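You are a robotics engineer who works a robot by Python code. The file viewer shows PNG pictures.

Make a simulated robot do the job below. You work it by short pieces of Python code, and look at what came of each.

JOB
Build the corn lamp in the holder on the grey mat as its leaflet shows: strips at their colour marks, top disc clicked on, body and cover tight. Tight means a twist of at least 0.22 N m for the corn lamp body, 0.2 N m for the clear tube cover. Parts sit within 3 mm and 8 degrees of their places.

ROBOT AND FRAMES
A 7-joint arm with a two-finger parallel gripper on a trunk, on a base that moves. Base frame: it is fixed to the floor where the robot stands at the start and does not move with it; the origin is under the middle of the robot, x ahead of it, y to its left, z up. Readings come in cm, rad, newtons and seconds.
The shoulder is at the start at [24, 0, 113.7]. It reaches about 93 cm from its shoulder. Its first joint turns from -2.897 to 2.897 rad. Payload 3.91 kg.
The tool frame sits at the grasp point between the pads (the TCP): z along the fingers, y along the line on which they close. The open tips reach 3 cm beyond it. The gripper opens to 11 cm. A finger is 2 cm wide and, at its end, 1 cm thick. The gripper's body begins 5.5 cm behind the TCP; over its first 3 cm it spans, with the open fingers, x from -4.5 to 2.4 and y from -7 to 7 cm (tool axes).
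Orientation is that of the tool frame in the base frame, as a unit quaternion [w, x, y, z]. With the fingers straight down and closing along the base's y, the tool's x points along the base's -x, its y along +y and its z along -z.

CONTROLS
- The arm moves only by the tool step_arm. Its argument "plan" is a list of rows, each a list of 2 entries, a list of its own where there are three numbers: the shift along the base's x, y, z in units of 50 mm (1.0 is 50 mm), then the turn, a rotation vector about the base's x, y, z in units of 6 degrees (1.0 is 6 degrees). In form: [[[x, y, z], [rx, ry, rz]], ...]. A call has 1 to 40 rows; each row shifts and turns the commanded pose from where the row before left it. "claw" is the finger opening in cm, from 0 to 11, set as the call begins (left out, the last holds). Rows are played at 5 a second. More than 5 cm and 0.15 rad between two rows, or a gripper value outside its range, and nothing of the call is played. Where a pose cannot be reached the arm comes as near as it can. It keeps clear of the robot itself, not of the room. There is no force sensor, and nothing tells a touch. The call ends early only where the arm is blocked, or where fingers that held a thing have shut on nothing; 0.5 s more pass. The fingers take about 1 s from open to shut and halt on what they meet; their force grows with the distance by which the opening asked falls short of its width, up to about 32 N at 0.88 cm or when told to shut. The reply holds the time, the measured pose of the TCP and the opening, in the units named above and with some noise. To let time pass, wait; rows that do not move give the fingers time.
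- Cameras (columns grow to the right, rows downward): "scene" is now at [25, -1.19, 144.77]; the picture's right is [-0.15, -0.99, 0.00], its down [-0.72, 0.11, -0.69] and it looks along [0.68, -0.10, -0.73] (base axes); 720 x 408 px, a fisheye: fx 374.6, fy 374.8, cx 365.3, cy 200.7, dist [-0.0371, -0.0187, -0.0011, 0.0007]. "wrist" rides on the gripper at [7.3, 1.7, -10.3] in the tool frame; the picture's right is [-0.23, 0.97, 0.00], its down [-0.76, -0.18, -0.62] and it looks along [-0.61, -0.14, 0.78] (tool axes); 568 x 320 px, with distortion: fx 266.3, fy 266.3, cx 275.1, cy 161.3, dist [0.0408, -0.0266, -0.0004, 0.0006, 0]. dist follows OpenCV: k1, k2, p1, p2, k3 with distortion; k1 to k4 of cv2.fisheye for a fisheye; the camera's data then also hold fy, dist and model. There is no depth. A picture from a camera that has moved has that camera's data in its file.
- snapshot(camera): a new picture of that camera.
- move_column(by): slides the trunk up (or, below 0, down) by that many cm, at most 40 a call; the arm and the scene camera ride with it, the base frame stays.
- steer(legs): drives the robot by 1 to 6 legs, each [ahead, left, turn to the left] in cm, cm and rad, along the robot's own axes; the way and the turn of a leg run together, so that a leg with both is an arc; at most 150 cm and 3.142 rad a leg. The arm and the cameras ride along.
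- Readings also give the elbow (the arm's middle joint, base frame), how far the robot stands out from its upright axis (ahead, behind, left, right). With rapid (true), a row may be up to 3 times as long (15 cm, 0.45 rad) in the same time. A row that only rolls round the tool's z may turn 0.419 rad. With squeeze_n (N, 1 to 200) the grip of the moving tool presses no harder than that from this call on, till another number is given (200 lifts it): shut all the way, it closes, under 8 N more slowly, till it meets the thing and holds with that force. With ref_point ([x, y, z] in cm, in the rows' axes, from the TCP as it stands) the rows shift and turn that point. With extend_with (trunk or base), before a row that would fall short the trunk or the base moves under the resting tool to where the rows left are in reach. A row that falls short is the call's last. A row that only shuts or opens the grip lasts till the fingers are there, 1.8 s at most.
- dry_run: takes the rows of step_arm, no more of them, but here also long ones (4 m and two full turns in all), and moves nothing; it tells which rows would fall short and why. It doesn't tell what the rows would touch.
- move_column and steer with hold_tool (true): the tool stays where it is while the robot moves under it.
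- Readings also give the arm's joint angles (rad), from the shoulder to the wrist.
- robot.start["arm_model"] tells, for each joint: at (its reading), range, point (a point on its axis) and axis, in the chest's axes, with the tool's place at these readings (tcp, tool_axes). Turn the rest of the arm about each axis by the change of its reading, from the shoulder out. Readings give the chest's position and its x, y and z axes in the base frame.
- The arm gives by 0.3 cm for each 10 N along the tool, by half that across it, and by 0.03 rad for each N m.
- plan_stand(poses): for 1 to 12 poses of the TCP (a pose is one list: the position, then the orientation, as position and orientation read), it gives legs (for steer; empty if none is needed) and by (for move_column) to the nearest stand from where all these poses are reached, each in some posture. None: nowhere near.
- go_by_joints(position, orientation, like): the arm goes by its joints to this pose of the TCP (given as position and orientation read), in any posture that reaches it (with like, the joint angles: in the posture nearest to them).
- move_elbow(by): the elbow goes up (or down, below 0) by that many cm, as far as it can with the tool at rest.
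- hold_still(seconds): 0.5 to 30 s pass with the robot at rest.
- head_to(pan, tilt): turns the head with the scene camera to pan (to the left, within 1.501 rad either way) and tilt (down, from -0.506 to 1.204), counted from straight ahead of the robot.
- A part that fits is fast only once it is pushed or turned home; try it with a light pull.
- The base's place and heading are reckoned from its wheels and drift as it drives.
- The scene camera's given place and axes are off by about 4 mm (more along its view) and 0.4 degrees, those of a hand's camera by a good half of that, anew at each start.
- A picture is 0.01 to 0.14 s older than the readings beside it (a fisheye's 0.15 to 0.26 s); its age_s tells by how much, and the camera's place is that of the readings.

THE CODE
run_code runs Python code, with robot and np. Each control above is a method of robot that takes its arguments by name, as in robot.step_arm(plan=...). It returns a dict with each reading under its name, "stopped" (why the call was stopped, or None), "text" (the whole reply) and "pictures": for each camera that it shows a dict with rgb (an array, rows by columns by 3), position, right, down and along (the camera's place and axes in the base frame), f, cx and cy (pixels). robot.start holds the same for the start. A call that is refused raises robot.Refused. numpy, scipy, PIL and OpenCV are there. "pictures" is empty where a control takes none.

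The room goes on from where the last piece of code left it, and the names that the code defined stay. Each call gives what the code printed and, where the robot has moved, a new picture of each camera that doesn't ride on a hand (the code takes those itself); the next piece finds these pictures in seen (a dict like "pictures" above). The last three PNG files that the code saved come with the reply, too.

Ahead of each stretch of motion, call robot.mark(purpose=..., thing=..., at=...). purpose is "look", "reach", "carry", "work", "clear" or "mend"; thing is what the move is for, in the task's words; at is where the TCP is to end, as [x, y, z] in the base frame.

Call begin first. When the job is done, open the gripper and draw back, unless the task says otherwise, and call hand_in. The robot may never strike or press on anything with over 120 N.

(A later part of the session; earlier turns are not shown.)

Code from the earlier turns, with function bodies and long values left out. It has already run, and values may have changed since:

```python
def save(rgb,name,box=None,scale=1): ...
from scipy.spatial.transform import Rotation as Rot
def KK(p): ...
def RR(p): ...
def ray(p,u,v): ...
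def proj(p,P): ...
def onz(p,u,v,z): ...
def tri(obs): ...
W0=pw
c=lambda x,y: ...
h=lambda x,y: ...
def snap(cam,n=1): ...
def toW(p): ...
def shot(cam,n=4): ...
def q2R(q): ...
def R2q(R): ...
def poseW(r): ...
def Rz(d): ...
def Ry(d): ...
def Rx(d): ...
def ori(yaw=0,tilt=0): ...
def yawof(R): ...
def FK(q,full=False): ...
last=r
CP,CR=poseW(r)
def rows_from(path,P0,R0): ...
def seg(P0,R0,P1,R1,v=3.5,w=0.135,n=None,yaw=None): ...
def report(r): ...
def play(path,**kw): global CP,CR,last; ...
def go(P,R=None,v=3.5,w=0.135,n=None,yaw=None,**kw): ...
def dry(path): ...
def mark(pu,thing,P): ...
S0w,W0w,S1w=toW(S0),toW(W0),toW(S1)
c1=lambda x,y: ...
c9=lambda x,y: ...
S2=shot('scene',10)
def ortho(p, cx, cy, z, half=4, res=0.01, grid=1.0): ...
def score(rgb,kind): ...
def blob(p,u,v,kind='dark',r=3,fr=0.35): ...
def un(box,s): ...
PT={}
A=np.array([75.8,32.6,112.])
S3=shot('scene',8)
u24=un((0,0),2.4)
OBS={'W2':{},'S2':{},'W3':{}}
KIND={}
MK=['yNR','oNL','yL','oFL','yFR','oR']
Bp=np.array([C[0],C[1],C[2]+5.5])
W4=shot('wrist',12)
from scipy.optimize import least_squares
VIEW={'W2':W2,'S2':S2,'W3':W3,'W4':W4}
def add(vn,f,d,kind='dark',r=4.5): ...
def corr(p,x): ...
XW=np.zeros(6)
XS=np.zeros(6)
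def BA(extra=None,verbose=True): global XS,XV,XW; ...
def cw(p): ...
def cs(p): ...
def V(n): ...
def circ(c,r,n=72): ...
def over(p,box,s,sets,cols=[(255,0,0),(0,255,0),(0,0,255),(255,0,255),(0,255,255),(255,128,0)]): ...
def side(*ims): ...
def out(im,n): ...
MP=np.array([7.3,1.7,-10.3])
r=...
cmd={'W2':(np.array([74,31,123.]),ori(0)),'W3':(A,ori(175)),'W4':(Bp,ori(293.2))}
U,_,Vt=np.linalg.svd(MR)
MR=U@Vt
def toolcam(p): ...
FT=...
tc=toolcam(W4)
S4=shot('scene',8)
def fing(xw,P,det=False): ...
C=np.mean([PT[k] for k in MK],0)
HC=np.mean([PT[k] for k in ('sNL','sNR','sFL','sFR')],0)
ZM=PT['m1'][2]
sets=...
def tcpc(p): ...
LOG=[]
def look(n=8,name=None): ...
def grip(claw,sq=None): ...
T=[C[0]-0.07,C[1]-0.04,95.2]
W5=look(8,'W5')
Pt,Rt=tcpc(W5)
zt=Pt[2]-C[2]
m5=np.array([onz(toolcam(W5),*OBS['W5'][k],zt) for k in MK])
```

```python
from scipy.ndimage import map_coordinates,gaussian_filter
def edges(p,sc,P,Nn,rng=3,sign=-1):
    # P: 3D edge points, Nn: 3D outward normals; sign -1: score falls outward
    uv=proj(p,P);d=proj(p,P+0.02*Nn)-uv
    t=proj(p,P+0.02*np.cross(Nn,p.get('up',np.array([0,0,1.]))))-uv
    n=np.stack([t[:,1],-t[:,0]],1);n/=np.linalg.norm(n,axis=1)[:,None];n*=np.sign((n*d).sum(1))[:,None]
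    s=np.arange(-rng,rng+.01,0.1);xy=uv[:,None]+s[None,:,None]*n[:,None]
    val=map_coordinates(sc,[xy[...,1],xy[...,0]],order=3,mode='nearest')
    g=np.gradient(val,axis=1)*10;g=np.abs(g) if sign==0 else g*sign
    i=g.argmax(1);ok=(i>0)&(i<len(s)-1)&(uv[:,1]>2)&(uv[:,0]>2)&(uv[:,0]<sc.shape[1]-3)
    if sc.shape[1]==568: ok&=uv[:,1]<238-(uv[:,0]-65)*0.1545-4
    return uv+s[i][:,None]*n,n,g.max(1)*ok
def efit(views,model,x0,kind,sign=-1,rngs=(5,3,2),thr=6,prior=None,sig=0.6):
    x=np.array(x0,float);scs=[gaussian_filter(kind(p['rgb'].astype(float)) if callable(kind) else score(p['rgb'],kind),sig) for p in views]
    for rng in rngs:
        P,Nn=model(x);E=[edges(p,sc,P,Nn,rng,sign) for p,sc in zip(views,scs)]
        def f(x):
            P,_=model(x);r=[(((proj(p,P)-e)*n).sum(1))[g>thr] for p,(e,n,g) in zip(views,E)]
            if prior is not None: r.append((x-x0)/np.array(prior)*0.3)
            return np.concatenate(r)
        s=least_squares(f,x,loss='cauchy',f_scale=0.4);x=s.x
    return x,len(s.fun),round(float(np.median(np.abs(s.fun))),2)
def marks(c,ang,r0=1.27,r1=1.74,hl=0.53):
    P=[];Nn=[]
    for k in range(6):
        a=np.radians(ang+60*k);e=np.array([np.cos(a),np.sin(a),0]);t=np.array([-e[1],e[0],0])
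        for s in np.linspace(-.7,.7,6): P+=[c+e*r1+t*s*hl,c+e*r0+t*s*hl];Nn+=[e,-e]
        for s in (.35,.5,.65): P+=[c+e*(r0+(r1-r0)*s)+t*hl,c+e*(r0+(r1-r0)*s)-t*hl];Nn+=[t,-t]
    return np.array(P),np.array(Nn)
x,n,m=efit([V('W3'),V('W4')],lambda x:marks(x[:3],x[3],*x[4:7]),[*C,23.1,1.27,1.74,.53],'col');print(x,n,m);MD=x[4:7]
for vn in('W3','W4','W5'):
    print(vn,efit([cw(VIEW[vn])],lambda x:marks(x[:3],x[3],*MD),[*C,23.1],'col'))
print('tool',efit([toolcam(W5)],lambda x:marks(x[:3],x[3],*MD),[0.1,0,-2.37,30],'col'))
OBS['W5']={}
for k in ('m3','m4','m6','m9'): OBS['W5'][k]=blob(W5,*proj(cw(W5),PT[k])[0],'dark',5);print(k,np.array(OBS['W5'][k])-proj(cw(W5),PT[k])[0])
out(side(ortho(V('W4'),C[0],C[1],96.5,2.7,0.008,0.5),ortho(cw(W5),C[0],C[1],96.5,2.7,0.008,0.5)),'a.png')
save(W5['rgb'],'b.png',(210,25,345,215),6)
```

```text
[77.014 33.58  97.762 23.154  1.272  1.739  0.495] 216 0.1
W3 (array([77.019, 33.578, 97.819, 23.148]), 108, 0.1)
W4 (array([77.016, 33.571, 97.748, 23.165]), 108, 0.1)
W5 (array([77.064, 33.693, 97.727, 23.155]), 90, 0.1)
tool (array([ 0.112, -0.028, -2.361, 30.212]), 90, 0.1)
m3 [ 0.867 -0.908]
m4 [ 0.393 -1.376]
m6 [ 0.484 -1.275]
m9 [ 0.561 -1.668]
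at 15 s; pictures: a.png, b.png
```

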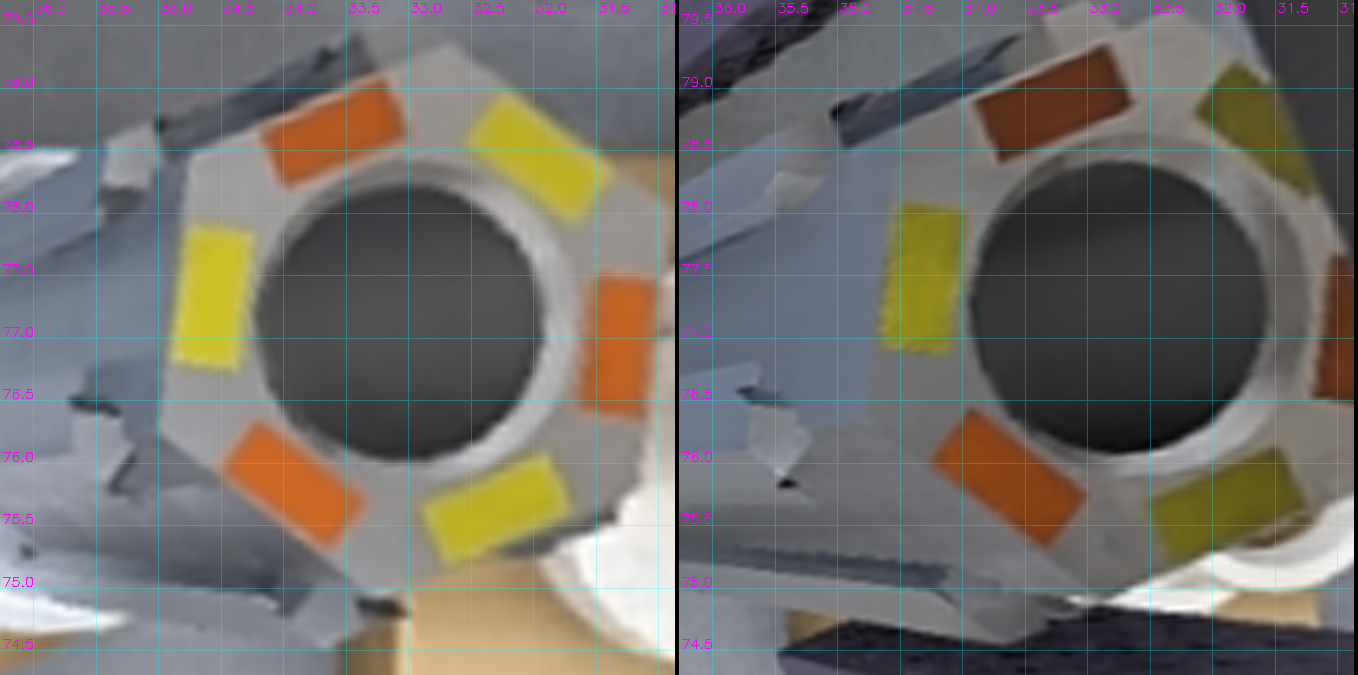

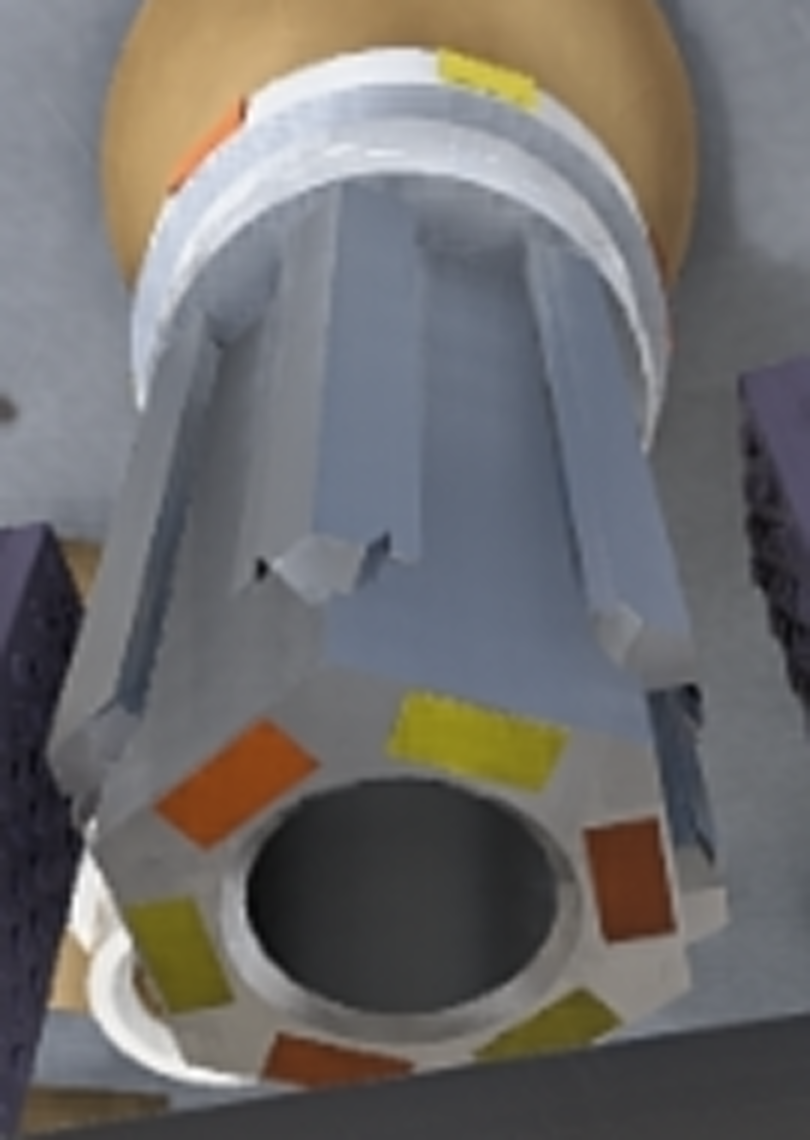

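```python
T=CP+CR@np.array([0.09,-0.03,0])
play([(T,CR)]*7,claw=0,squeeze_n=14)
W6=look(6,'W6')
def inhand(p,x0=[0,0,-2.37,30]):
    x=efit([toolcam(p)],lambda x:marks(x[:3],x[3],*MD),x0,'col');print(' in hand',x);return x[0]
inhand(W6)
if 3.8<last['opening']<4.6:
    mark('carry','corn lamp body',[HC[0],HC[1],99])
    go(CP+[0,0,7.0],v=2.0)
    W7=look(6,'W7');inhand(W7);S7=shot('scene',8)
    save(W7['rgb'],'a.png',None,2)
    out(over(cs(S7),(258,170,392,295),9,[[[C[0],C[1],z] for z in np.arange(86,106)]]),'b.png')
```

```text
t 18.0 P [76.9  33.74 95.26] err [0.03 0.14 0.06] yaw -67.2 rerr [ 0.15  0.06 -0.25] open 4.33 q [-1.37, 1.874, 1.686, 2.129, 1.368, 1.319, -2.688] elb [ 48.3  54.  124.3]  
 cam-TCP [76.88 33.57 95.34] err [ 0.01 -0.03  0.14] rerr [ 0.15  0.15 -0.28]
 in hand (array([ 0.008,  0.024, -2.349, 29.853]), 88, 0.11)
t 19.3 P [ 76.86  33.69 102.18] err [-0.01  0.09 -0.02] yaw -67.2 rerr [ 0.09  0.21 -0.25] open 4.33 q [-1.408, 1.96, 1.536, 2.101, 1.216, 1.408, -2.641] elb [ 46.7  53.2 127.5]  
 cam-TCP [ 76.93  33.59 102.27] err [ 0.05 -0.02  0.07] rerr [ 0.24  0.19 -0.19]
 in hand (array([ 0.01 ,  0.024, -2.352, 29.901]), 88, 0.11)
at 19 s; pictures: scene, a.png, b.png
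```

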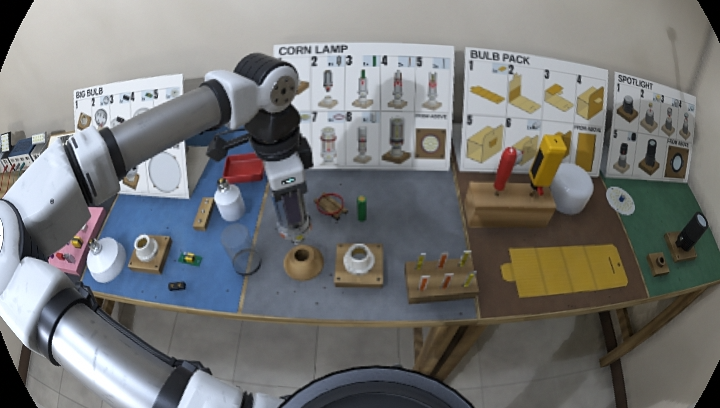

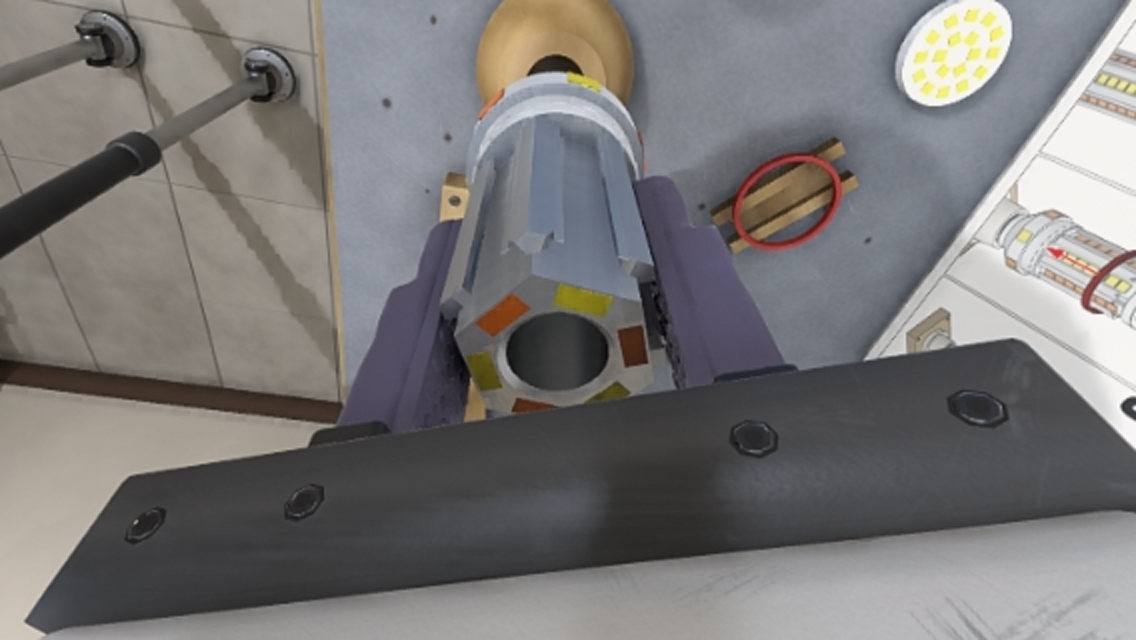

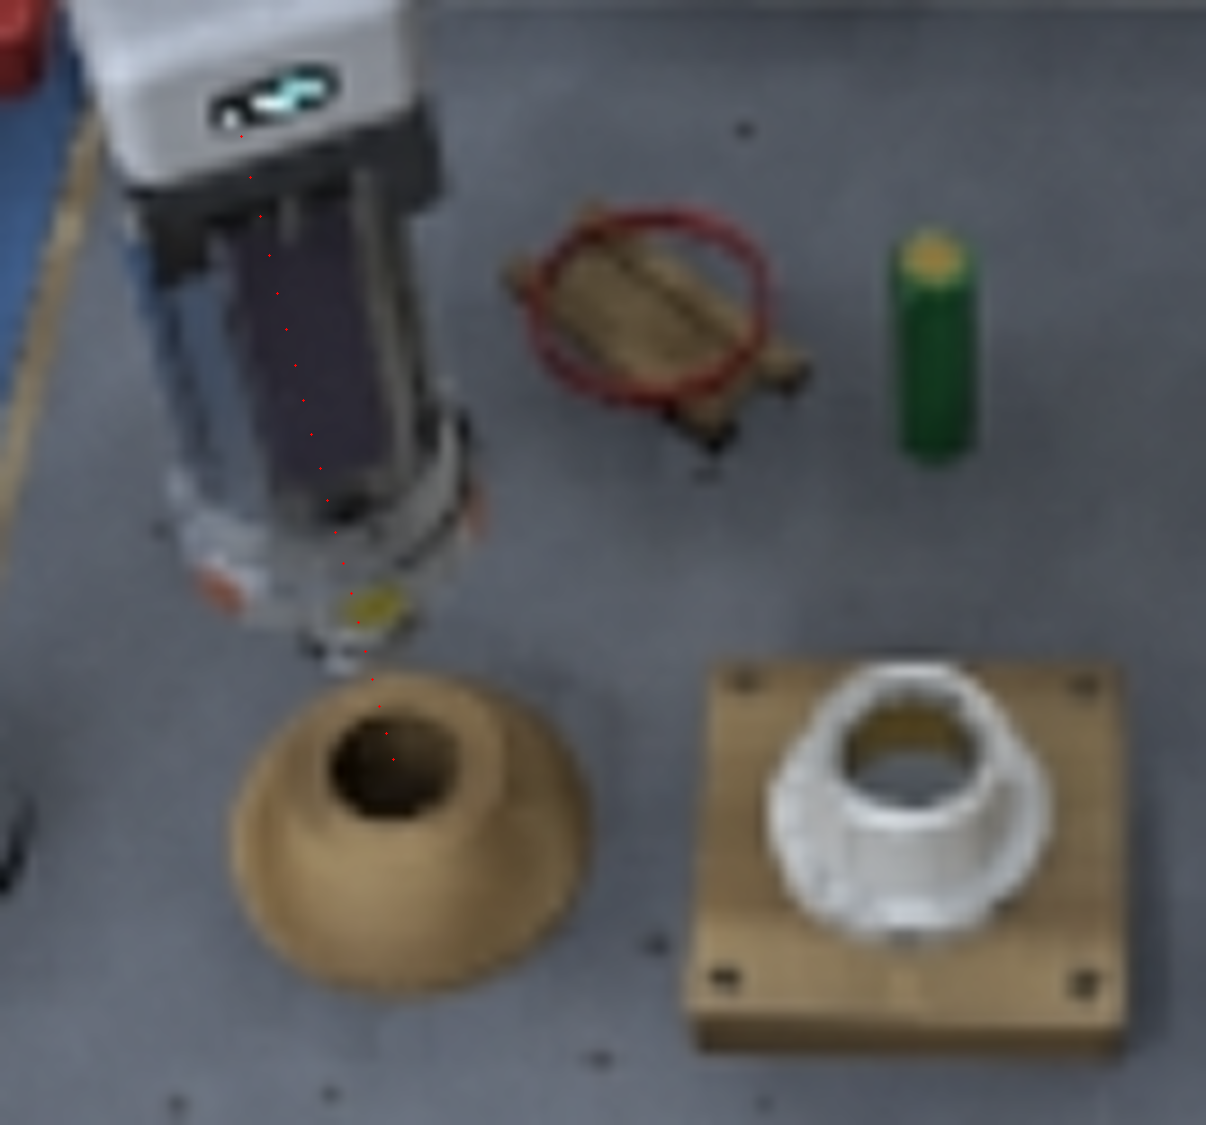

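```python
import inspect
def BA(extra=fing,verbose=False,sp=0.05,sr=0.001):
    global XW,XS,XV
    names=[k for k in KIND if sum(k in OBS[v] for v in OBS)>=2];vs=[v for v in OBS if v[0]=='W']
    P0=np.array([PT[k] if k in PT else tri([(VIEW[v],*OBS[v][k]) for v in OBS if k in OBS[v]])[0] for k in names])
    def f(x,det=False):
        xw,xs=x[:6],x[6:12];xv=x[12:12+6*len(vs)].reshape(-1,6);P=dict(zip(names,x[12+6*len(vs):].reshape(-1,3)))
        res=[xw[:3]/np.array([.2,.2,.35]),xw[3:]/0.004,xs[:3]/np.array([.4,.4,.7]),xs[3:]/0.007,(xv[:,:3]/sp).ravel(),(xv[:,3:]/sr).ravel()]
        for v in OBS:
            ks=[k for k in OBS[v] if k in P]
            if not ks: continue
            q=corr(corr(VIEW[v],xw),xv[vs.index(v)]) if v[0]=='W' else corr(VIEW[v],xs)
            e=proj(q,[P[k] for k in ks])-np.array([OBS[v][k] for k in ks]);res.append(e.ravel()/0.18)
            if det: print(v,len(ks),'rms',np.sqrt((e**2).mean()).round(2),'max',ks[np.abs(e).max(1).argmax()],np.abs(e).max().round(2),end=' | ')
        ms=[P[k][2] for k in names if k[0]=='m'];res.append((np.array(ms)-np.mean(ms))/0.03)
        ms=[P[k][2] for k in names if k in('sNL','sNR','sFL','sFR')];res.append((np.array(ms)-np.mean(ms))/0.03)
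        if extra: res.append(extra(xw,P))
        return np.concatenate(res)
    s=least_squares(f,np.r_[XW,XS,np.zeros(6*len(vs)),P0.ravel()],loss='soft_l1',f_scale=2,x_scale='jac')
    sd=np.sqrt(np.diag(np.linalg.inv(s.jac.T@s.jac)))
    XW,XS=s.x[:6],s.x[6:12];XV=dict(zip(vs,s.x[12:12+6*len(vs)].reshape(-1,6)))
    f(s.x,True);print('\nXW',XW[:3],np.degrees(XW[3:]),'sd',sd[:3],np.degrees(sd[3:6]));print('XS',XS[:3],np.degrees(XS[3:]),'cost',s.cost)
    for k,P,e in zip(names,s.x[12+6*len(vs):].reshape(-1,3),sd[12+6*len(vs):].reshape(-1,3)):
        PT[k]=P
        if verbose: print(k,P,e)
    fing(XW,None,True)
def auto(vn,ks,r=5,tol=3):
    p=VIEW[vn];OBS.setdefault(vn,{})
    for k in ks:
        u=proj(cw(p),PT[k])[0]
        if not(4<u[0]<563 and 4<u[1]<230): continue
        b=blob(p,*u,'dark',r)
        if np.linalg.norm(b-u)<tol: OBS[vn][k]=b
        else: print('skip',vn,k,b-u)
KIND['m2']='dark';PT['m2']=onz(V('W4'),*OBS['W4']['m2'],ZM)
auto('W6',['m3','m4','m6','m9']);auto('W7',['m3','m4','m6','m9','sNL'],4)
x5=efit([cw(W5)],lambda x:marks(x[:3],x[3],*MD),[*C,23.1],'col')[0]
for k,a in zip(MK,[180,120,60,0,-60,-120]):
    OBS['W5'][k]=tuple(proj(cw(W5),x5[:3]+Rz(x5[3]+a)@[1.505,0,0])[0])
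BA()
HC=np.mean([PT[k] for k in ('sNL','sNR','sFL','sFR')],0);ZM=PT['m1'][2];C=np.mean([PT[k] for k in MK],0);print(HC,ZM,C)
def Vt(n): return tcpc(corr(VIEW[n],XV[n]))
for n in ('W5','W6','W7'): P,R=Vt(n);print(n,P-VIEW[n]['CP'],np.degrees(Rot.from_matrix(R@VIEW[n]['CR'].T).as_rotvec()))
T1=np.array([HC[0]-0.06,HC[1]-0.04,101.6]);T2=np.array([T1[0],T1[1],99.2])
pth=seg(CP,CR,T1,ori(288),v=2.3)+seg(T1,ori(288),T2,ori(288),v=0.6)
d=dry(pth)['text'];print(d)
if d.startswith('every'):
    play(pth);W8=look(4);inhand(W8);S8=shot('scene',6)
    save(W8['rgb'],'a.png',None,2);save(S8['rgb'],'b.png',(310,170,410,295),8)
```

```text
W2 12 rms 0.05 max m1 0.11 | S2 19 rms 0.09 max oNL 0.23 | W3 14 rms 0.07 max sNR 0.16 | W4 14 rms 0.12 max yNR 0.5 | W5 10 rms 0.06 max yNR 0.17 | W6 4 rms 0.05 max m3 0.08 | W7 5 rms 0.05 max m3 0.08 | 
XW [-0.169  0.035  0.507] [-0.247  0.284 -0.199] sd [0.032 0.162 0.209] [0.063 0.087 0.095]
XS [-0.429 -0.504 -0.143] [-0.422 -0.019  0.047] cost 29.322263818558696
halfw,dy,ztip,ox,oy [0.962 0.032 2.858 0.023 0.026]
[76.218 22.669 84.436] 82.35549633543043 [77.003 33.576 97.498]
W5 [ 0.129 -0.018  0.141] [-0.216  0.186  0.138]
W6 [0.092 0.003 0.138] [ 0.169  0.122 -0.206]
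W7 [ 0.05  -0.027  0.132] [ 0.217  0.178 -0.186]
every row is in reach
t 21.5 P [76.25 22.6  99.31] err [ 0.09 -0.03  0.11] yaw -71.8 rerr [0.2  0.16 0.15] open 4.33 q [-1.171, 1.899, 1.559, 2.204, 1.295, 1.391, -2.896] elb [ 54.4  50.9 125.2]  
 cam-TCP [76.31 22.54 99.25] err [ 0.16 -0.09  0.05] rerr [ 0.05  0.15 -0.  ]
 in hand (array([-0.003,  0.013, -2.171, 29.878]), 88, 0.11)
at 22 s; pictures: scene, a.png, b.png
```

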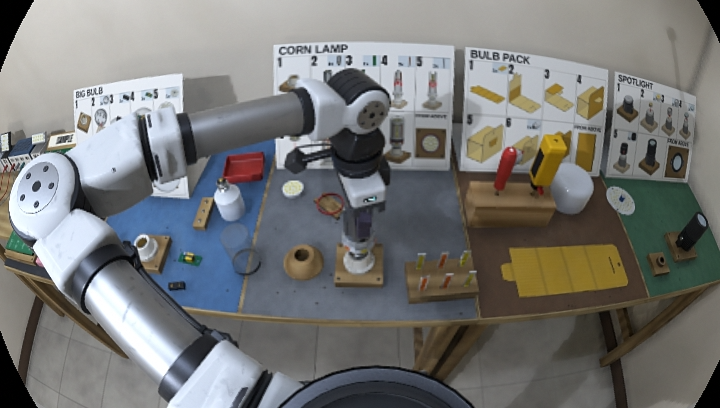

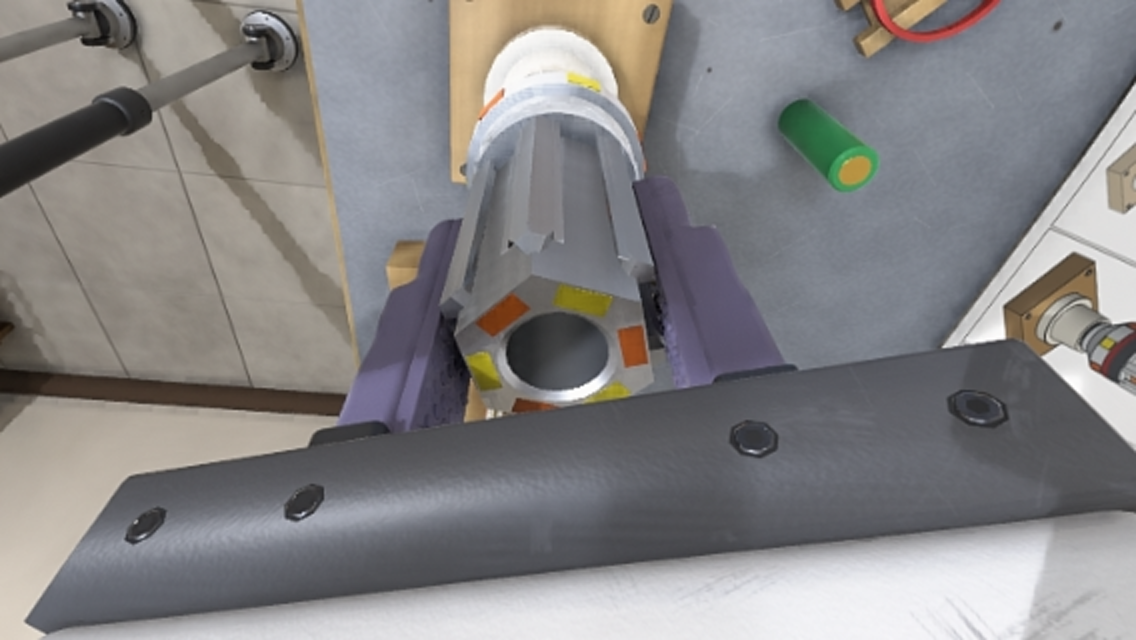

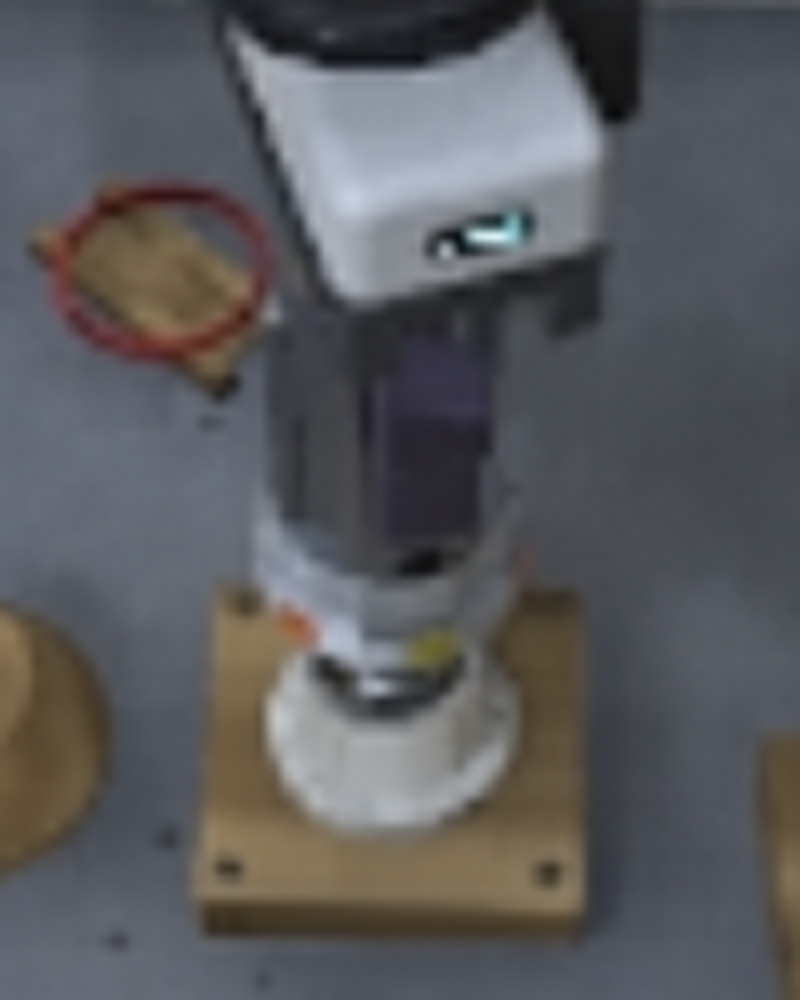

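```python
def spot(p,u,r,tol):
    b=np.array(blob(p,*u,'dark',r))
    if not np.all(np.isfinite(b)) or np.linalg.norm(b-u)>tol: return None
    g=p['rgb'].astype(float).mean(2);a=np.linspace(0,2*np.pi,16,endpoint=False)
    ring=map_coordinates(g,[b[1]+r*np.sin(a),b[0]+r*np.cos(a)],order=1,mode='nearest')
    cen=map_coordinates(g,[b[1]+.2*r*np.sin(a),b[0]+.2*r*np.cos(a)],order=1,mode='nearest').mean()
    if ring.min()-cen<8 or ring.std()>0.35*(ring.mean()-cen): return None
    return b
def loc(p,quiet=False):
    q=cw(p);ks=[];uv=[]
    for k in PT:
        if k[0] not in 'ms': continue
        c_=(PT[k]-q['position'])@RR(q)
        if c_[2]<3 or abs(c_[0]/c_[2])>1.1 or abs(c_[1]/c_[2])>.65: continue
        u=proj(q,PT[k])[0];r=(0.30 if k[0]=='s' else 0.2)*266/c_[2]+2.2
        if not(r<u[0]<567-r and r-1<u[1]<232-(u[0]-65)*.1545): continue
        try: b=spot(p,u,r,3.5)
        except Exception: b=None
        if b is not None: ks.append(k);uv.append(b)
    x=np.zeros(6);e=0
    if ks:
        f=lambda x:np.r_[x[:3]/0.06,x[3:]/0.001,((proj(corr(q,x),[PT[k] for k in ks])-np.array(uv))/0.2).ravel()]
        s=least_squares(f,x,loss='soft_l1',f_scale=2,x_scale='jac');x=s.x;e=np.abs(s.fun[6:]).max()*.2
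    P,R=tcpc(corr(p,x))
    if not quiet: print(' loc',ks,'res %.2f'%e,'TCP',P.round(2),'err',(P-p['CP']).round(2),'rerr',np.degrees(Rot.from_matrix(R@p['CR'].T).as_rotvec()).round(2))
    q=corr(q,x);q['P']=P;q['R']=R;q['lm']=dict(zip(ks,uv));return q
PT['m10']=onz(V('W4'),*blob(W4,*u24(750,302),'dark',3),ZM);PT['m11']=onz(V('W4'),*blob(W4,*u24(507,232),'dark',3),ZM);PT['m2']=onz(V('W4'),*OBS['W4']['m2'],ZM)
q8=loc(W8)
def xt(x): # in-hand pose, 6 dof
    P,Nn=marks(np.zeros(3),x[3],*MD);return P+x[:3],Nn
mark('carry','corn lamp body',[HC[0],HC[1],97.6])
tip=q8['P']+q8['R']@[0,0,12];print('cap',tip,'holder',HC)
dxy=np.r_[(HC-(tip+q8['P'])/2)[:2],0]
go(CP+dxy+[0,0,-0.8],v=0.3)
for i in range(4):
    p_=look(3);q_=loc(p_);ih=inhand(p_,[0,0,-2.17,30])
    if q_['P'][2]-CP[2]>0.24 or ih[2]<-2.25: break
    if i<3: go(CP+[0,0,-0.35],v=0.2)
S8=shot('scene',6);save(S8['rgb'],'b.png',(310,170,410,295),8)
```

```text
loc ['sNR', 'sFL', 'm3', 'm10'] res 1.07 TCP [76.37 22.63 99.21] err [0.21 0.   0.01] rerr [0.09 0.1  0.15]
cap [76.351 22.654 87.213] holder [76.218 22.669 84.436]
t 22.5 P [76.05 22.7  98.45] err [0.03 0.04 0.05] yaw -71.9 rerr [ 0.1  -0.05  0.07] open 4.34 q [-1.171, 1.894, 1.576, 2.215, 1.314, 1.377, -2.904] elb [ 54.4  50.9 125. ]  
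 cam-TCP [76.07 22.66 98.48] err [0.06 0.01 0.08] rerr [ 0.1   0.01 -0.05]
 loc ['sFL', 'm3', 'm10'] res 0.46 TCP [76.14 22.64 98.46] err [ 0.13 -0.01  0.06] rerr [0.11 0.01 0.03]
 in hand (array([-0.041, -0.007, -2.143, 29.959]), 88, 0.11)
t 23.0 P [76.02 22.69 98.24] err [0.01 0.03 0.19] yaw -72.0 rerr [ 0.26  0.01 -0.01] open 4.34 q [-1.169, 1.892, 1.581, 2.213, 1.318, 1.375, -2.904] elb [ 54.1  51.1 125. ]  
 cam-TCP [76.17 22.7  98.38] err [0.16 0.05 0.33] rerr [0.17 0.06 0.03]
 loc ['sFL', 'm3', 'm10'] res 0.34 TCP [76.2  22.69 98.36] err [0.19 0.03 0.31] rerr [0.17 0.06 0.08]
 in hand (array([ 0.011,  0.015, -2.132, 30.002]), 90, 0.1)
at 23 s; pictures: scene, b.png
```

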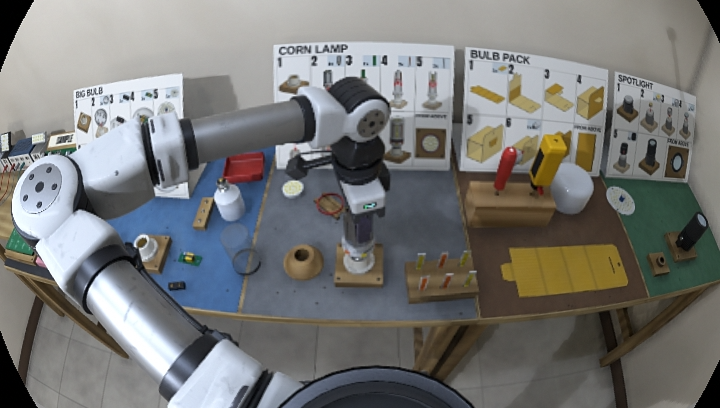

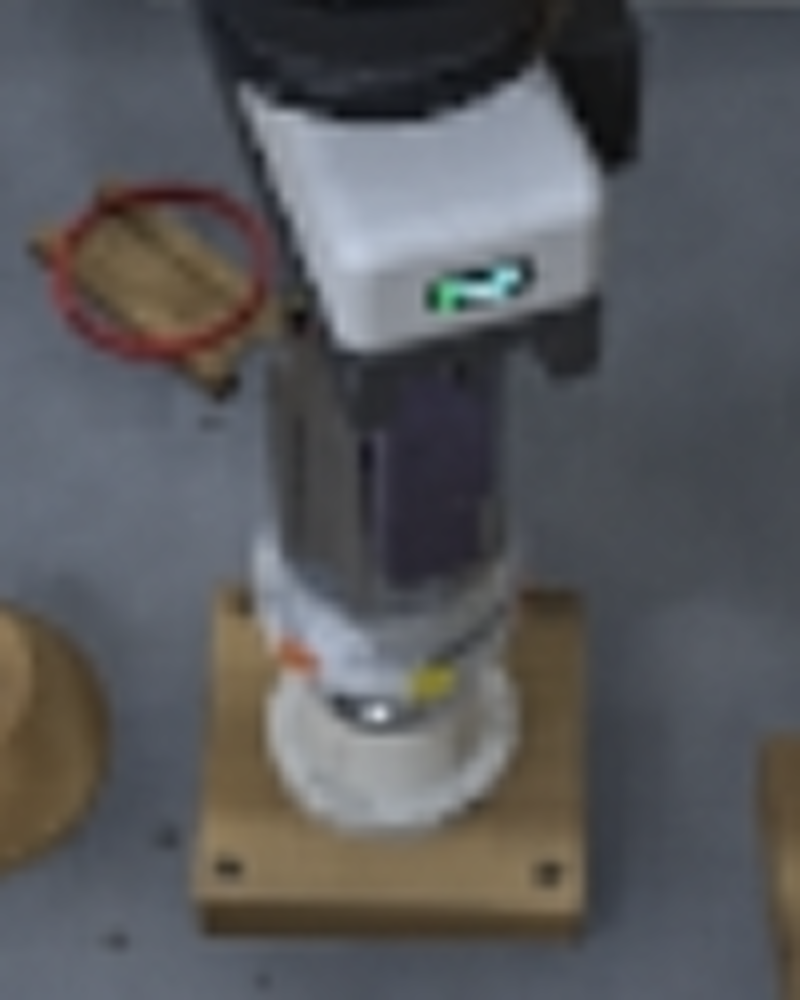

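```python
YAW=288.
def turn(d,dz,xy=None,w=0.145,**kw):
    global YAW
    T=CP+[0,0,-dz]
    if xy is not None: T[:2]=xy
    YAW-=d
    return go(T,ori(YAW),yaw=-d,w=w,**kw)
mark('work','corn lamp body',[HC[0],HC[1],97.8])
turn(150,0.10,[76.08,22.66])
p_=look(4,'W9');q_=loc(p_);ih=inhand(p_,[0,0,-2.17,30])
save(p_['rgb'],'a.png',None,2)
```

```text
t 27.2 P [76.12 22.75 98.04] err [0.04 0.09 0.09] yaw 138.0 rerr [-0.04 -0.23 -0.04] open 4.34 q [-1.166, 1.693, 1.489, 2.217, 1.426, 1.56, -0.323] elb [ 55.   52.2 118.4]  
 cam-TCP [76.17 22.72 98.22] err [0.09 0.06 0.27] rerr [-0.09 -0.16  0.01]
 loc ['sNR', 'm2', 'm10'] res 0.32 TCP [76.22 22.66 98.3 ] err [0.14 0.   0.35] rerr [-0.11 -0.16 -0.04]
 in hand (array([ 0.011,  0.013, -2.135, 29.951]), 88, 0.1)
at 27 s; pictures: scene, a.png
```

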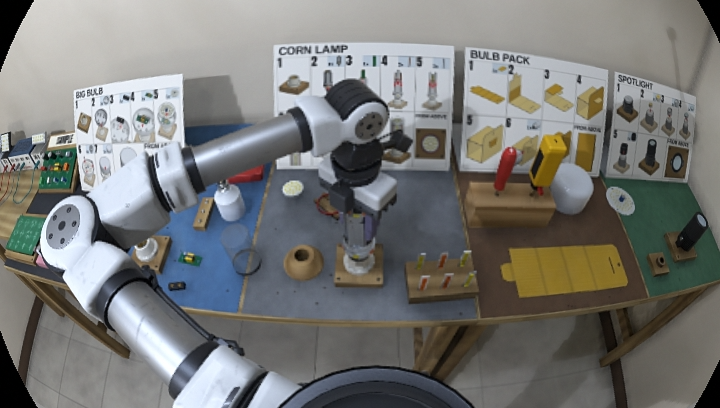

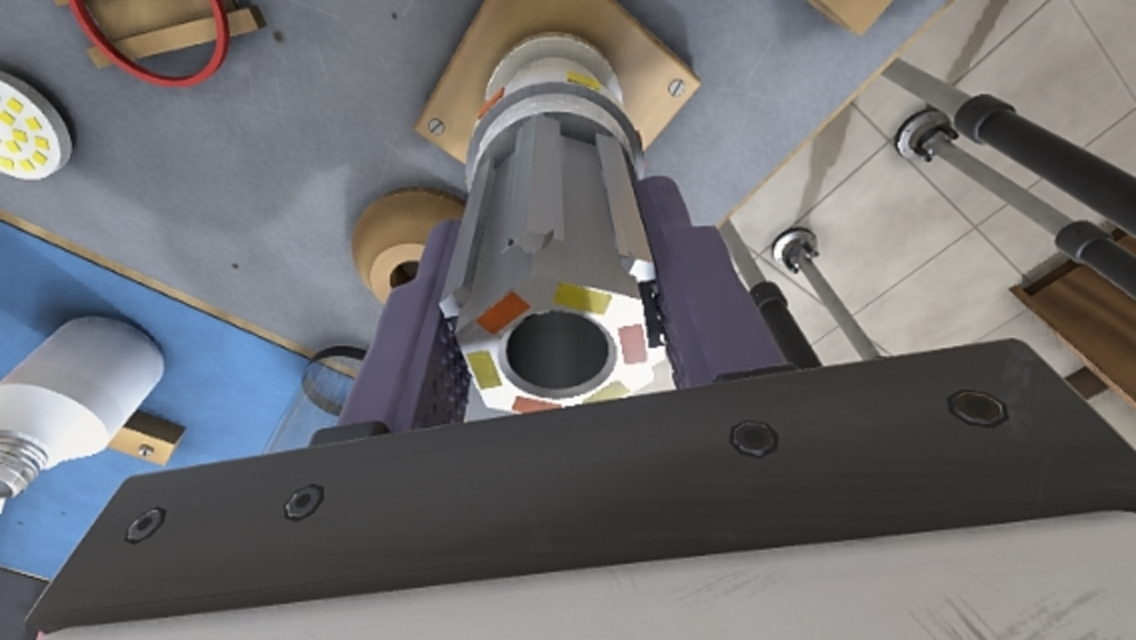

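```python
def twist(p_,q_,ih):
    e1=np.degrees(Rot.from_matrix(q_['R']@CR.T).as_rotvec())[2];e2=np.degrees(Rot.from_matrix(poseW(last)[1]@CR.T).as_rotvec())[2]
    return (e1+e2)/2,ih[3]-29.95
for d in (110,40,35):
    turn(d,d/360*0.3)
    p_=look(4);VIEW['Wy%d'%YAW]=p_;q_=loc(p_);ih=inhand(p_,[0,0,-2.15,30]);tw=twist(p_,q_,ih);print('YAW',YAW,tw)
    if tw[0]>0.4 or abs(tw[1])>0.6 or last['opening']>4.39 or last['stopped']: break
save(p_['rgb'],'a.png',None,2)
```

```text
t 30.4 P [76.03 22.74 97.94] err [-0.05  0.08  0.08] yaw 28.0 rerr [0.06 0.15 0.02] open 4.34 q [-1.155, 1.607, 1.45, 2.213, 1.468, 1.644, 1.588] elb [ 55.6  52.4 115.3]  
 cam-TCP [76.21 22.78 98.16] err [0.13 0.12 0.3 ] rerr [0.04 0.06 0.03]
 loc ['sFR', 'm1', 'sNL', 'm5', 'm6', 'm8', 'm9'] res 0.28 TCP [76.16 22.66 98.08] err [0.08 0.   0.22] rerr [-0.09  0.05  0.01]
 in hand (array([ 0.019,  0.018, -2.145, 29.882]), 88, 0.1)
YAW 28.0 (np.float64(0.019297960446986256), np.float64(-0.06772328517493165))
t 31.8 P [76.03 22.75 97.9 ] err [-0.05  0.09  0.07] yaw -11.9 rerr [0.   0.   0.11] open 4.34 q [-1.15, 1.578, 1.436, 2.215, 1.484, 1.676, 2.281] elb [ 55.9  52.4 114.2]  
 cam-TCP [76.14 22.76 97.94] err [0.06 0.1  0.11] rerr [0.06 0.09 0.04]
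 loc ['sNR', 'sFL', 'm7'] res 0.26 TCP [76.15 22.68 98.15] err [0.07 0.02 0.32] rerr [ 0.03  0.08 -0.01]
 in hand (array([ 0.018,  0.017, -2.141, 29.874]), 88, 0.1)
YAW -12.0 (np.float64(0.04974428486018215), np.float64(-0.07617114649620049))
t 33.2 P [76.12 22.66 97.88] err [0.04 0.   0.08] yaw -46.7 rerr [0.03 0.11 0.32] open 4.34 q [-1.148, 1.564, 1.431, 2.215, 1.491, 1.688, 2.887] elb [ 55.9  52.5 114.3]  
 cam-TCP [76.19 22.63 97.99] err [ 0.11 -0.03  0.19] rerr [0.15 0.09 0.24]
 loc ['sNR', 'sFL', 'm2', 'm3', 'm7', 'm10'] res 0.54 TCP [76.2  22.69 98.05] err [0.12 0.03 0.26] rerr [0.14 0.17 0.36]
 in hand (array([ 0.017,  0.017, -2.144, 29.861]), 88, 0.1)
YAW -47.0 (np.float64(0.33969383477904785), np.float64(-0.08902958647833614))
at 33 s; pictures: scene, a.png
```

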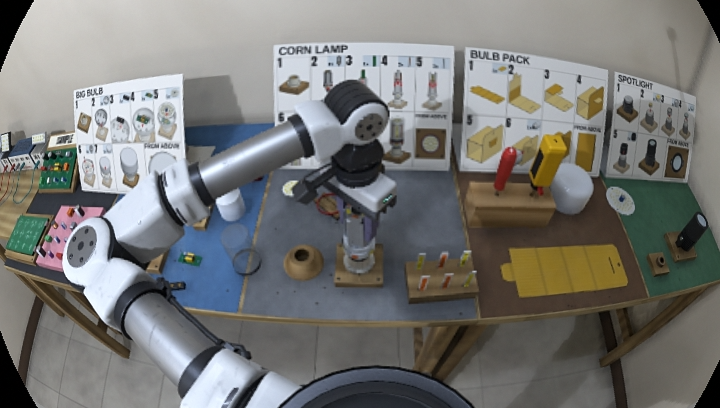

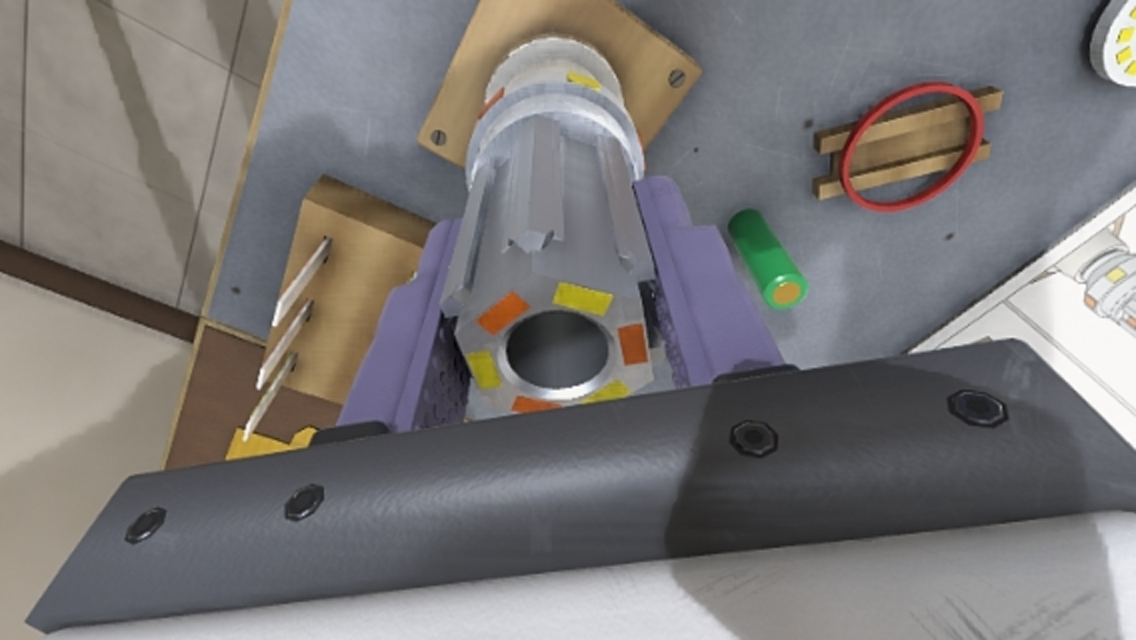

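```python
best=0
for d in (6,10,14,20):
    t_=dry(seg(CP,CR,CP,ori(YAW-d),yaw=-d,w=0.06))['text'];print(d,t_[:200])
    if t_.startswith('every'): best=d
if best:
    turn(min(best,10),0.0,w=0.06)
    p_=look(4);q_=loc(p_);ih=inhand(p_,[0,0,-2.15,30]);print('YAW',YAW,twist(p_,q_,ih))
```

```text
6 every row is in reach
10 would fall short: row 3 (row 3: joint 7 at its end (1 is at the shoulder); short by 0.0 cm and 0.052 rad; another posture of the arm reaches the last pose; with extend_with the robot looks for a place
14 every row is in reach
20 would fall short: row 3, 4, 5, 6 (row 3: joint 7 at its end (1 is at the shoulder); short by 0.0 cm and 0.052 rad; another posture of the arm reaches the last pose; with extend_with the robot looks fo
t 34.1 P [76.11 22.67 97.87] err [0.03 0.01 0.07] yaw -54.1 rerr [ 0.11 -0.03  2.93] open 4.34 q [-1.141, 1.508, 1.403, 2.215, 1.522, 1.744, 3.009] elb [ 56.1  52.2 112.2]  
 cam-TCP [76.12 22.76 98.  ] err [0.04 0.1  0.2 ] rerr [0.05 0.12 3.08]
 loc ['sNR', 'sFL', 'm2', 'm3', 'm7', 'm10'] res 0.93 TCP [76.19 22.72 98.04] err [0.11 0.06 0.24] rerr [0.06 0.11 3.04]
 in hand (array([ 0.014,  0.017, -2.142, 29.869]), 88, 0.1)
YAW -57.0 (np.float64(2.989342355605719), np.float64(-0.08119485256673542))
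at 34 s; pictures: scene
```

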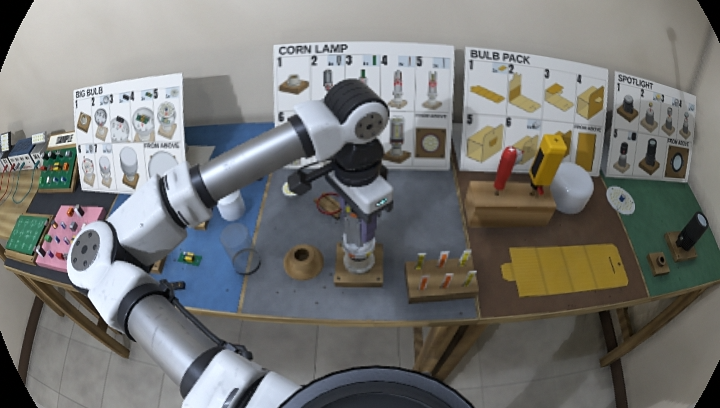

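```python
print(last['text'])
mark('work','corn lamp body',[HC[0],HC[1],97.9])
grip(6.3)
YAW=-57+240
go(CP,ori(YAW),yaw=240,w=0.40)
p_=look(4);q_=loc(p_);ih=inhand(p_,[0,0,-2.3,30])
save(p_['rgb'],'a.png',None,2)
```

```text
t: 34.1
position: [79.1, -7.1, 97.87]
orientation: [0.0, 0.614, 0.789, 0.001]
opening: 4.34
joint angles: [-1.141, 1.508, 1.403, 2.215, 1.522, 1.744, 3.009]
elbow: [71.47, 27.74, 112.16]
out of reach, approached as far as the arm can: row 3 (row 3: joint 7 at its end (1 is at the shoulder); short by 0.0 cm and 0.052 rad)
joints allow a turn about the tool's z of: [0.0, -5.934]
trunk travel left (down, up): [-65.2, 3.1]
robot x, y, heading: [20.74, 14.2, -0.377]
stands out: [68.1, 34.0, 38.1, 34.0]
chest position: [33.73, 9.05, 113.75]
chest axes: [[0.9289, -0.3703, 0.0002], [0.3703, 0.9289, 0.0], [-0.0002, 0.0, 1.0]]
head pan, tilt: [0.002, 0.85]
t 34.8 P [75.97 22.7  97.72] err [-0.11  0.04 -0.08] yaw -54.1 rerr [ 0.11 -0.03  2.93] open 6.32 q [-1.143, 1.504, 1.41, 2.22, 1.527, 1.742, 3.007] elb [ 55.9  52.1 112. ]  
t 37.5 P [76.02 22.82 97.56] err [-0.06  0.16 -0.24] yaw -174.0 rerr [0.2  0.16 2.97] open 6.32 q [-1.168, 1.756, 1.534, 2.217, 1.398, 1.492, -1.15] elb [ 55.2  52.1 120.2]  
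 cam-TCP [76.16 22.77 97.58] err [ 0.08  0.11 -0.21] rerr [0.08 0.16 2.98]
 loc ['m1', 'm5', 'm6', 'm8', 'm9'] res 0.14 TCP [76.13 22.73 97.66] err [ 0.05  0.07 -0.13] rerr [0.11 0.19 3.  ]
 in hand (array([ 0.088,  0.055, -2.469, 29.791]), 76, 0.1)
at 38 s; pictures: scene, a.png
```

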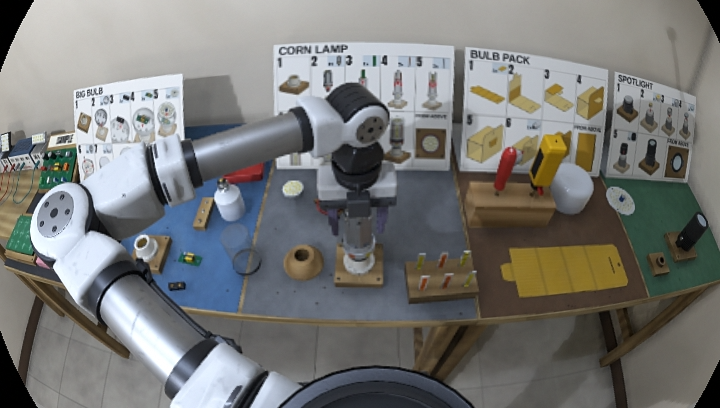

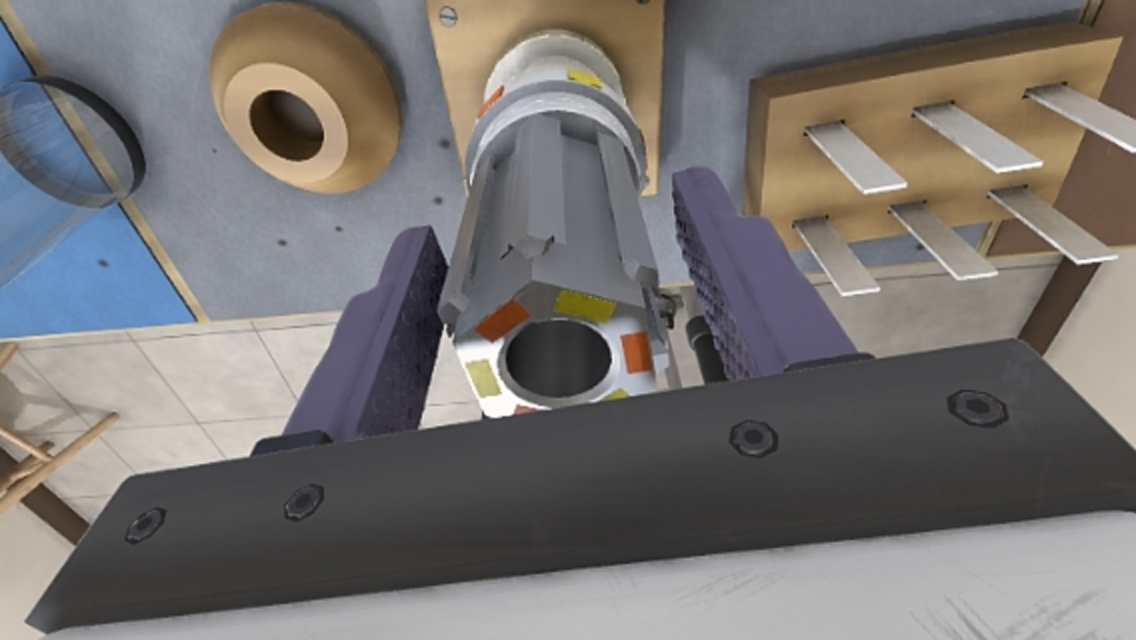

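```python
VIEW['W10']=p_
YAW=186.;CR=ori(YAW);CP=q_['P'].copy()
T=CP+CR@np.array([0.07,0.04,0])
play([(T,CR)]*6,claw=0,squeeze_n=14)
for d in (20,30,30,30,30,30,30):
    turn(d,d/360*0.34)
    p_=look(3);q_=loc(p_);ih=inhand(p_,[0,0,-2.45,30]);tw=twist(p_,q_,ih);print('YAW',YAW,tw)
    if tw[0]>0.45 or abs(tw[1])>0.6 or last['opening']>4.39 or last['stopped']: break
save(p_['rgb'],'a.png',None,2)
```

```text
t 40.1 P [76.08 22.79 97.56] err [-0.13  0.09 -0.1 ] yaw -173.9 rerr [ 0.14 -0.08  0.09] open 4.34 q [-1.168, 1.756, 1.534, 2.218, 1.403, 1.489, -1.154] elb [ 55.2  52.1 120.2]  
t 41.1 P [76.07 22.79 97.54] err [-0.13  0.1  -0.1 ] yaw 166.0 rerr [-0.1  -0.24 -0.03] open 4.34 q [-1.168, 1.737, 1.525, 2.22, 1.414, 1.506, -0.808] elb [ 55.1  52.2 119.7]  
 cam-TCP [76.08 22.68 97.67] err [-0.12 -0.02  0.02] rerr [-0.08 -0.17  0.07]
 loc ['sNR', 'm5', 'm8'] res 0.13 TCP [76.16 22.71 97.69] err [-0.04  0.01  0.05] rerr [-0.05 -0.19  0.07]
 in hand (array([ 0.056,  0.016, -2.466, 29.875]), 66, 0.19)
YAW 166.0 (np.float64(0.016647191175362286), np.float64(-0.07528568889395615))
t 42.3 P [76.08 22.81 97.51] err [-0.12  0.11 -0.1 ] yaw 136.1 rerr [-0.13 -0.09  0.05] open 4.34 q [-1.168, 1.709, 1.511, 2.218, 1.428, 1.532, -0.284] elb [ 55.3  52.2 118.8]  
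 cam-TCP [76.15 22.68 97.63] err [-0.06 -0.01  0.02] rerr [-0.13 -0.2  -0.1 ]
 loc ['m2', 'm10'] res 0.19 TCP [76.21 22.72 97.63] err [0.   0.02 0.01] rerr [-0.12 -0.22 -0.09]
 in hand (array([ 0.051,  0.012, -2.46 , 29.928]), 74, 0.11)
YAW 136.0 (np.float64(-0.01750855191057748), np.float64(-0.021623948993433117))
t 43.5 P [76.03 22.61 97.49] err [-0.17 -0.09 -0.1 ] yaw 105.9 rerr [-0.15 -0.05 -0.12] open 4.34 q [-1.162, 1.669, 1.494, 2.218, 1.449, 1.571, 0.234] elb [ 55.2  52.2 117.5]  
 cam-TCP [76.19 22.66 97.6 ] err [-0.01 -0.03  0.01] rerr [-0.1  -0.08 -0.18]
 loc ['m2', 'm3', 'm10'] res 0.31 TCP [76.2  22.71 97.61] err [-0.    0.02  0.02] rerr [-0.08 -0.11 -0.1 ]
 in hand (array([ 0.06 ,  0.015, -2.468, 29.806]), 74, 0.1)
YAW 106.0 (np.float64(-0.11048207970639942), np.float64(-0.1442544765520566))
t 44.8 P [76.05 22.61 97.46] err [-0.15 -0.08 -0.1 ] yaw 76.1 rerr [-0.09  0.08  0.13] open 4.34 q [-1.161, 1.648, 1.485, 2.217, 1.457, 1.592, 0.754] elb [ 55.5  52.4 116.7]  
 cam-TCP [76.07 22.7  97.57] err [-0.13  0.    0.01] rerr [-0.17  0.02  0.15]
 loc ['sFR', 'm3', 'sNL', 'm4', 'm5', 'm6', 'm9', 'm10', 'm11'] res 0.58 TCP [76.23 22.67 97.62] err [ 0.03 -0.02  0.06] rerr [-0.18  0.    0.15]
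 in hand (array([ 0.062,  0.017, -2.47 , 29.767]), 74, 0.09)
YAW 76.0 (np.float64(0.13838966973847142), np.float64(-0.1830931605155186))
t 46.1 P [76.04 22.83 97.41] err [-0.17  0.14 -0.12] yaw 45.8 rerr [-0.16  0.03 -0.16] open 4.34 q [-1.159, 1.628, 1.478, 2.215, 1.466, 1.609, 1.279] elb [ 55.6  52.3 116.4]  
 cam-TCP [76.3  22.58 97.47] err [ 0.1  -0.11 -0.06] rerr [-0.27  0.05 -0.09]
 loc ['sFR', 'm1', 'sNL', 'm4', 'm5', 'm6', 'm8', 'm9', 'm11'] res 0.33 TCP [76.22 22.69 97.61] err [ 0.02 -0.    0.08] rerr [-0.27  0.05 -0.05]
 in hand (array([ 0.053,  0.014, -2.46 , 29.887]), 74, 0.1)
YAW 46.0 (np.float64(-0.10654459197951655), np.float64(-0.0630306807496126))
t 47.2 P [76.05 22.82 97.38] err [-0.16  0.12 -0.12] yaw 16.1 rerr [-0.04  0.11  0.1 ] open 4.34 q [-1.155, 1.588, 1.471, 2.217, 1.494, 1.641, 1.796] elb [ 55.3  52.5 115.4]  
 cam-TCP [76.28 22.67 97.45] err [ 0.07 -0.02 -0.05] rerr [-0.07  0.19  0.08]
 loc ['m1', 'sNL'] res 0.25 TCP [76.24 22.71 97.45] err [ 0.03  0.02 -0.05] rerr [-0.06  0.2   0.07]
 in hand (array([ 0.048,  0.015, -2.455, 29.823]), 74, 0.11)
YAW 16.0 (np.float64(0.0856546751811815), np.float64(-0.12671031578244296))
t 48.3 P [76.11 22.63 97.36] err [-0.09 -0.07 -0.11] yaw -14.3 rerr [-0.01  0.11 -0.29] open 4.34 q [-1.152, 1.58, 1.466, 2.217, 1.499, 1.651, 2.323] elb [ 55.6  52.5 115. ]  
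 cam-TCP [76.32 22.71 97.52] err [0.12 0.01 0.05] rerr [ 0.02  0.09 -0.34]
 loc ['sNR', 'sFL', 'm2', 'm7'] res 0.50 TCP [76.2  22.64 97.53] err [-0.   -0.05  0.05] rerr [ 0.    0.13 -0.35]
 in hand (array([ 0.055,  0.016, -2.464, 29.799]), 74, 0.1)
YAW -14.0 (np.float64(-0.31661572487523515), np.float64(-0.15100099402186729))
at 48 s; pictures: scene, a.png
```

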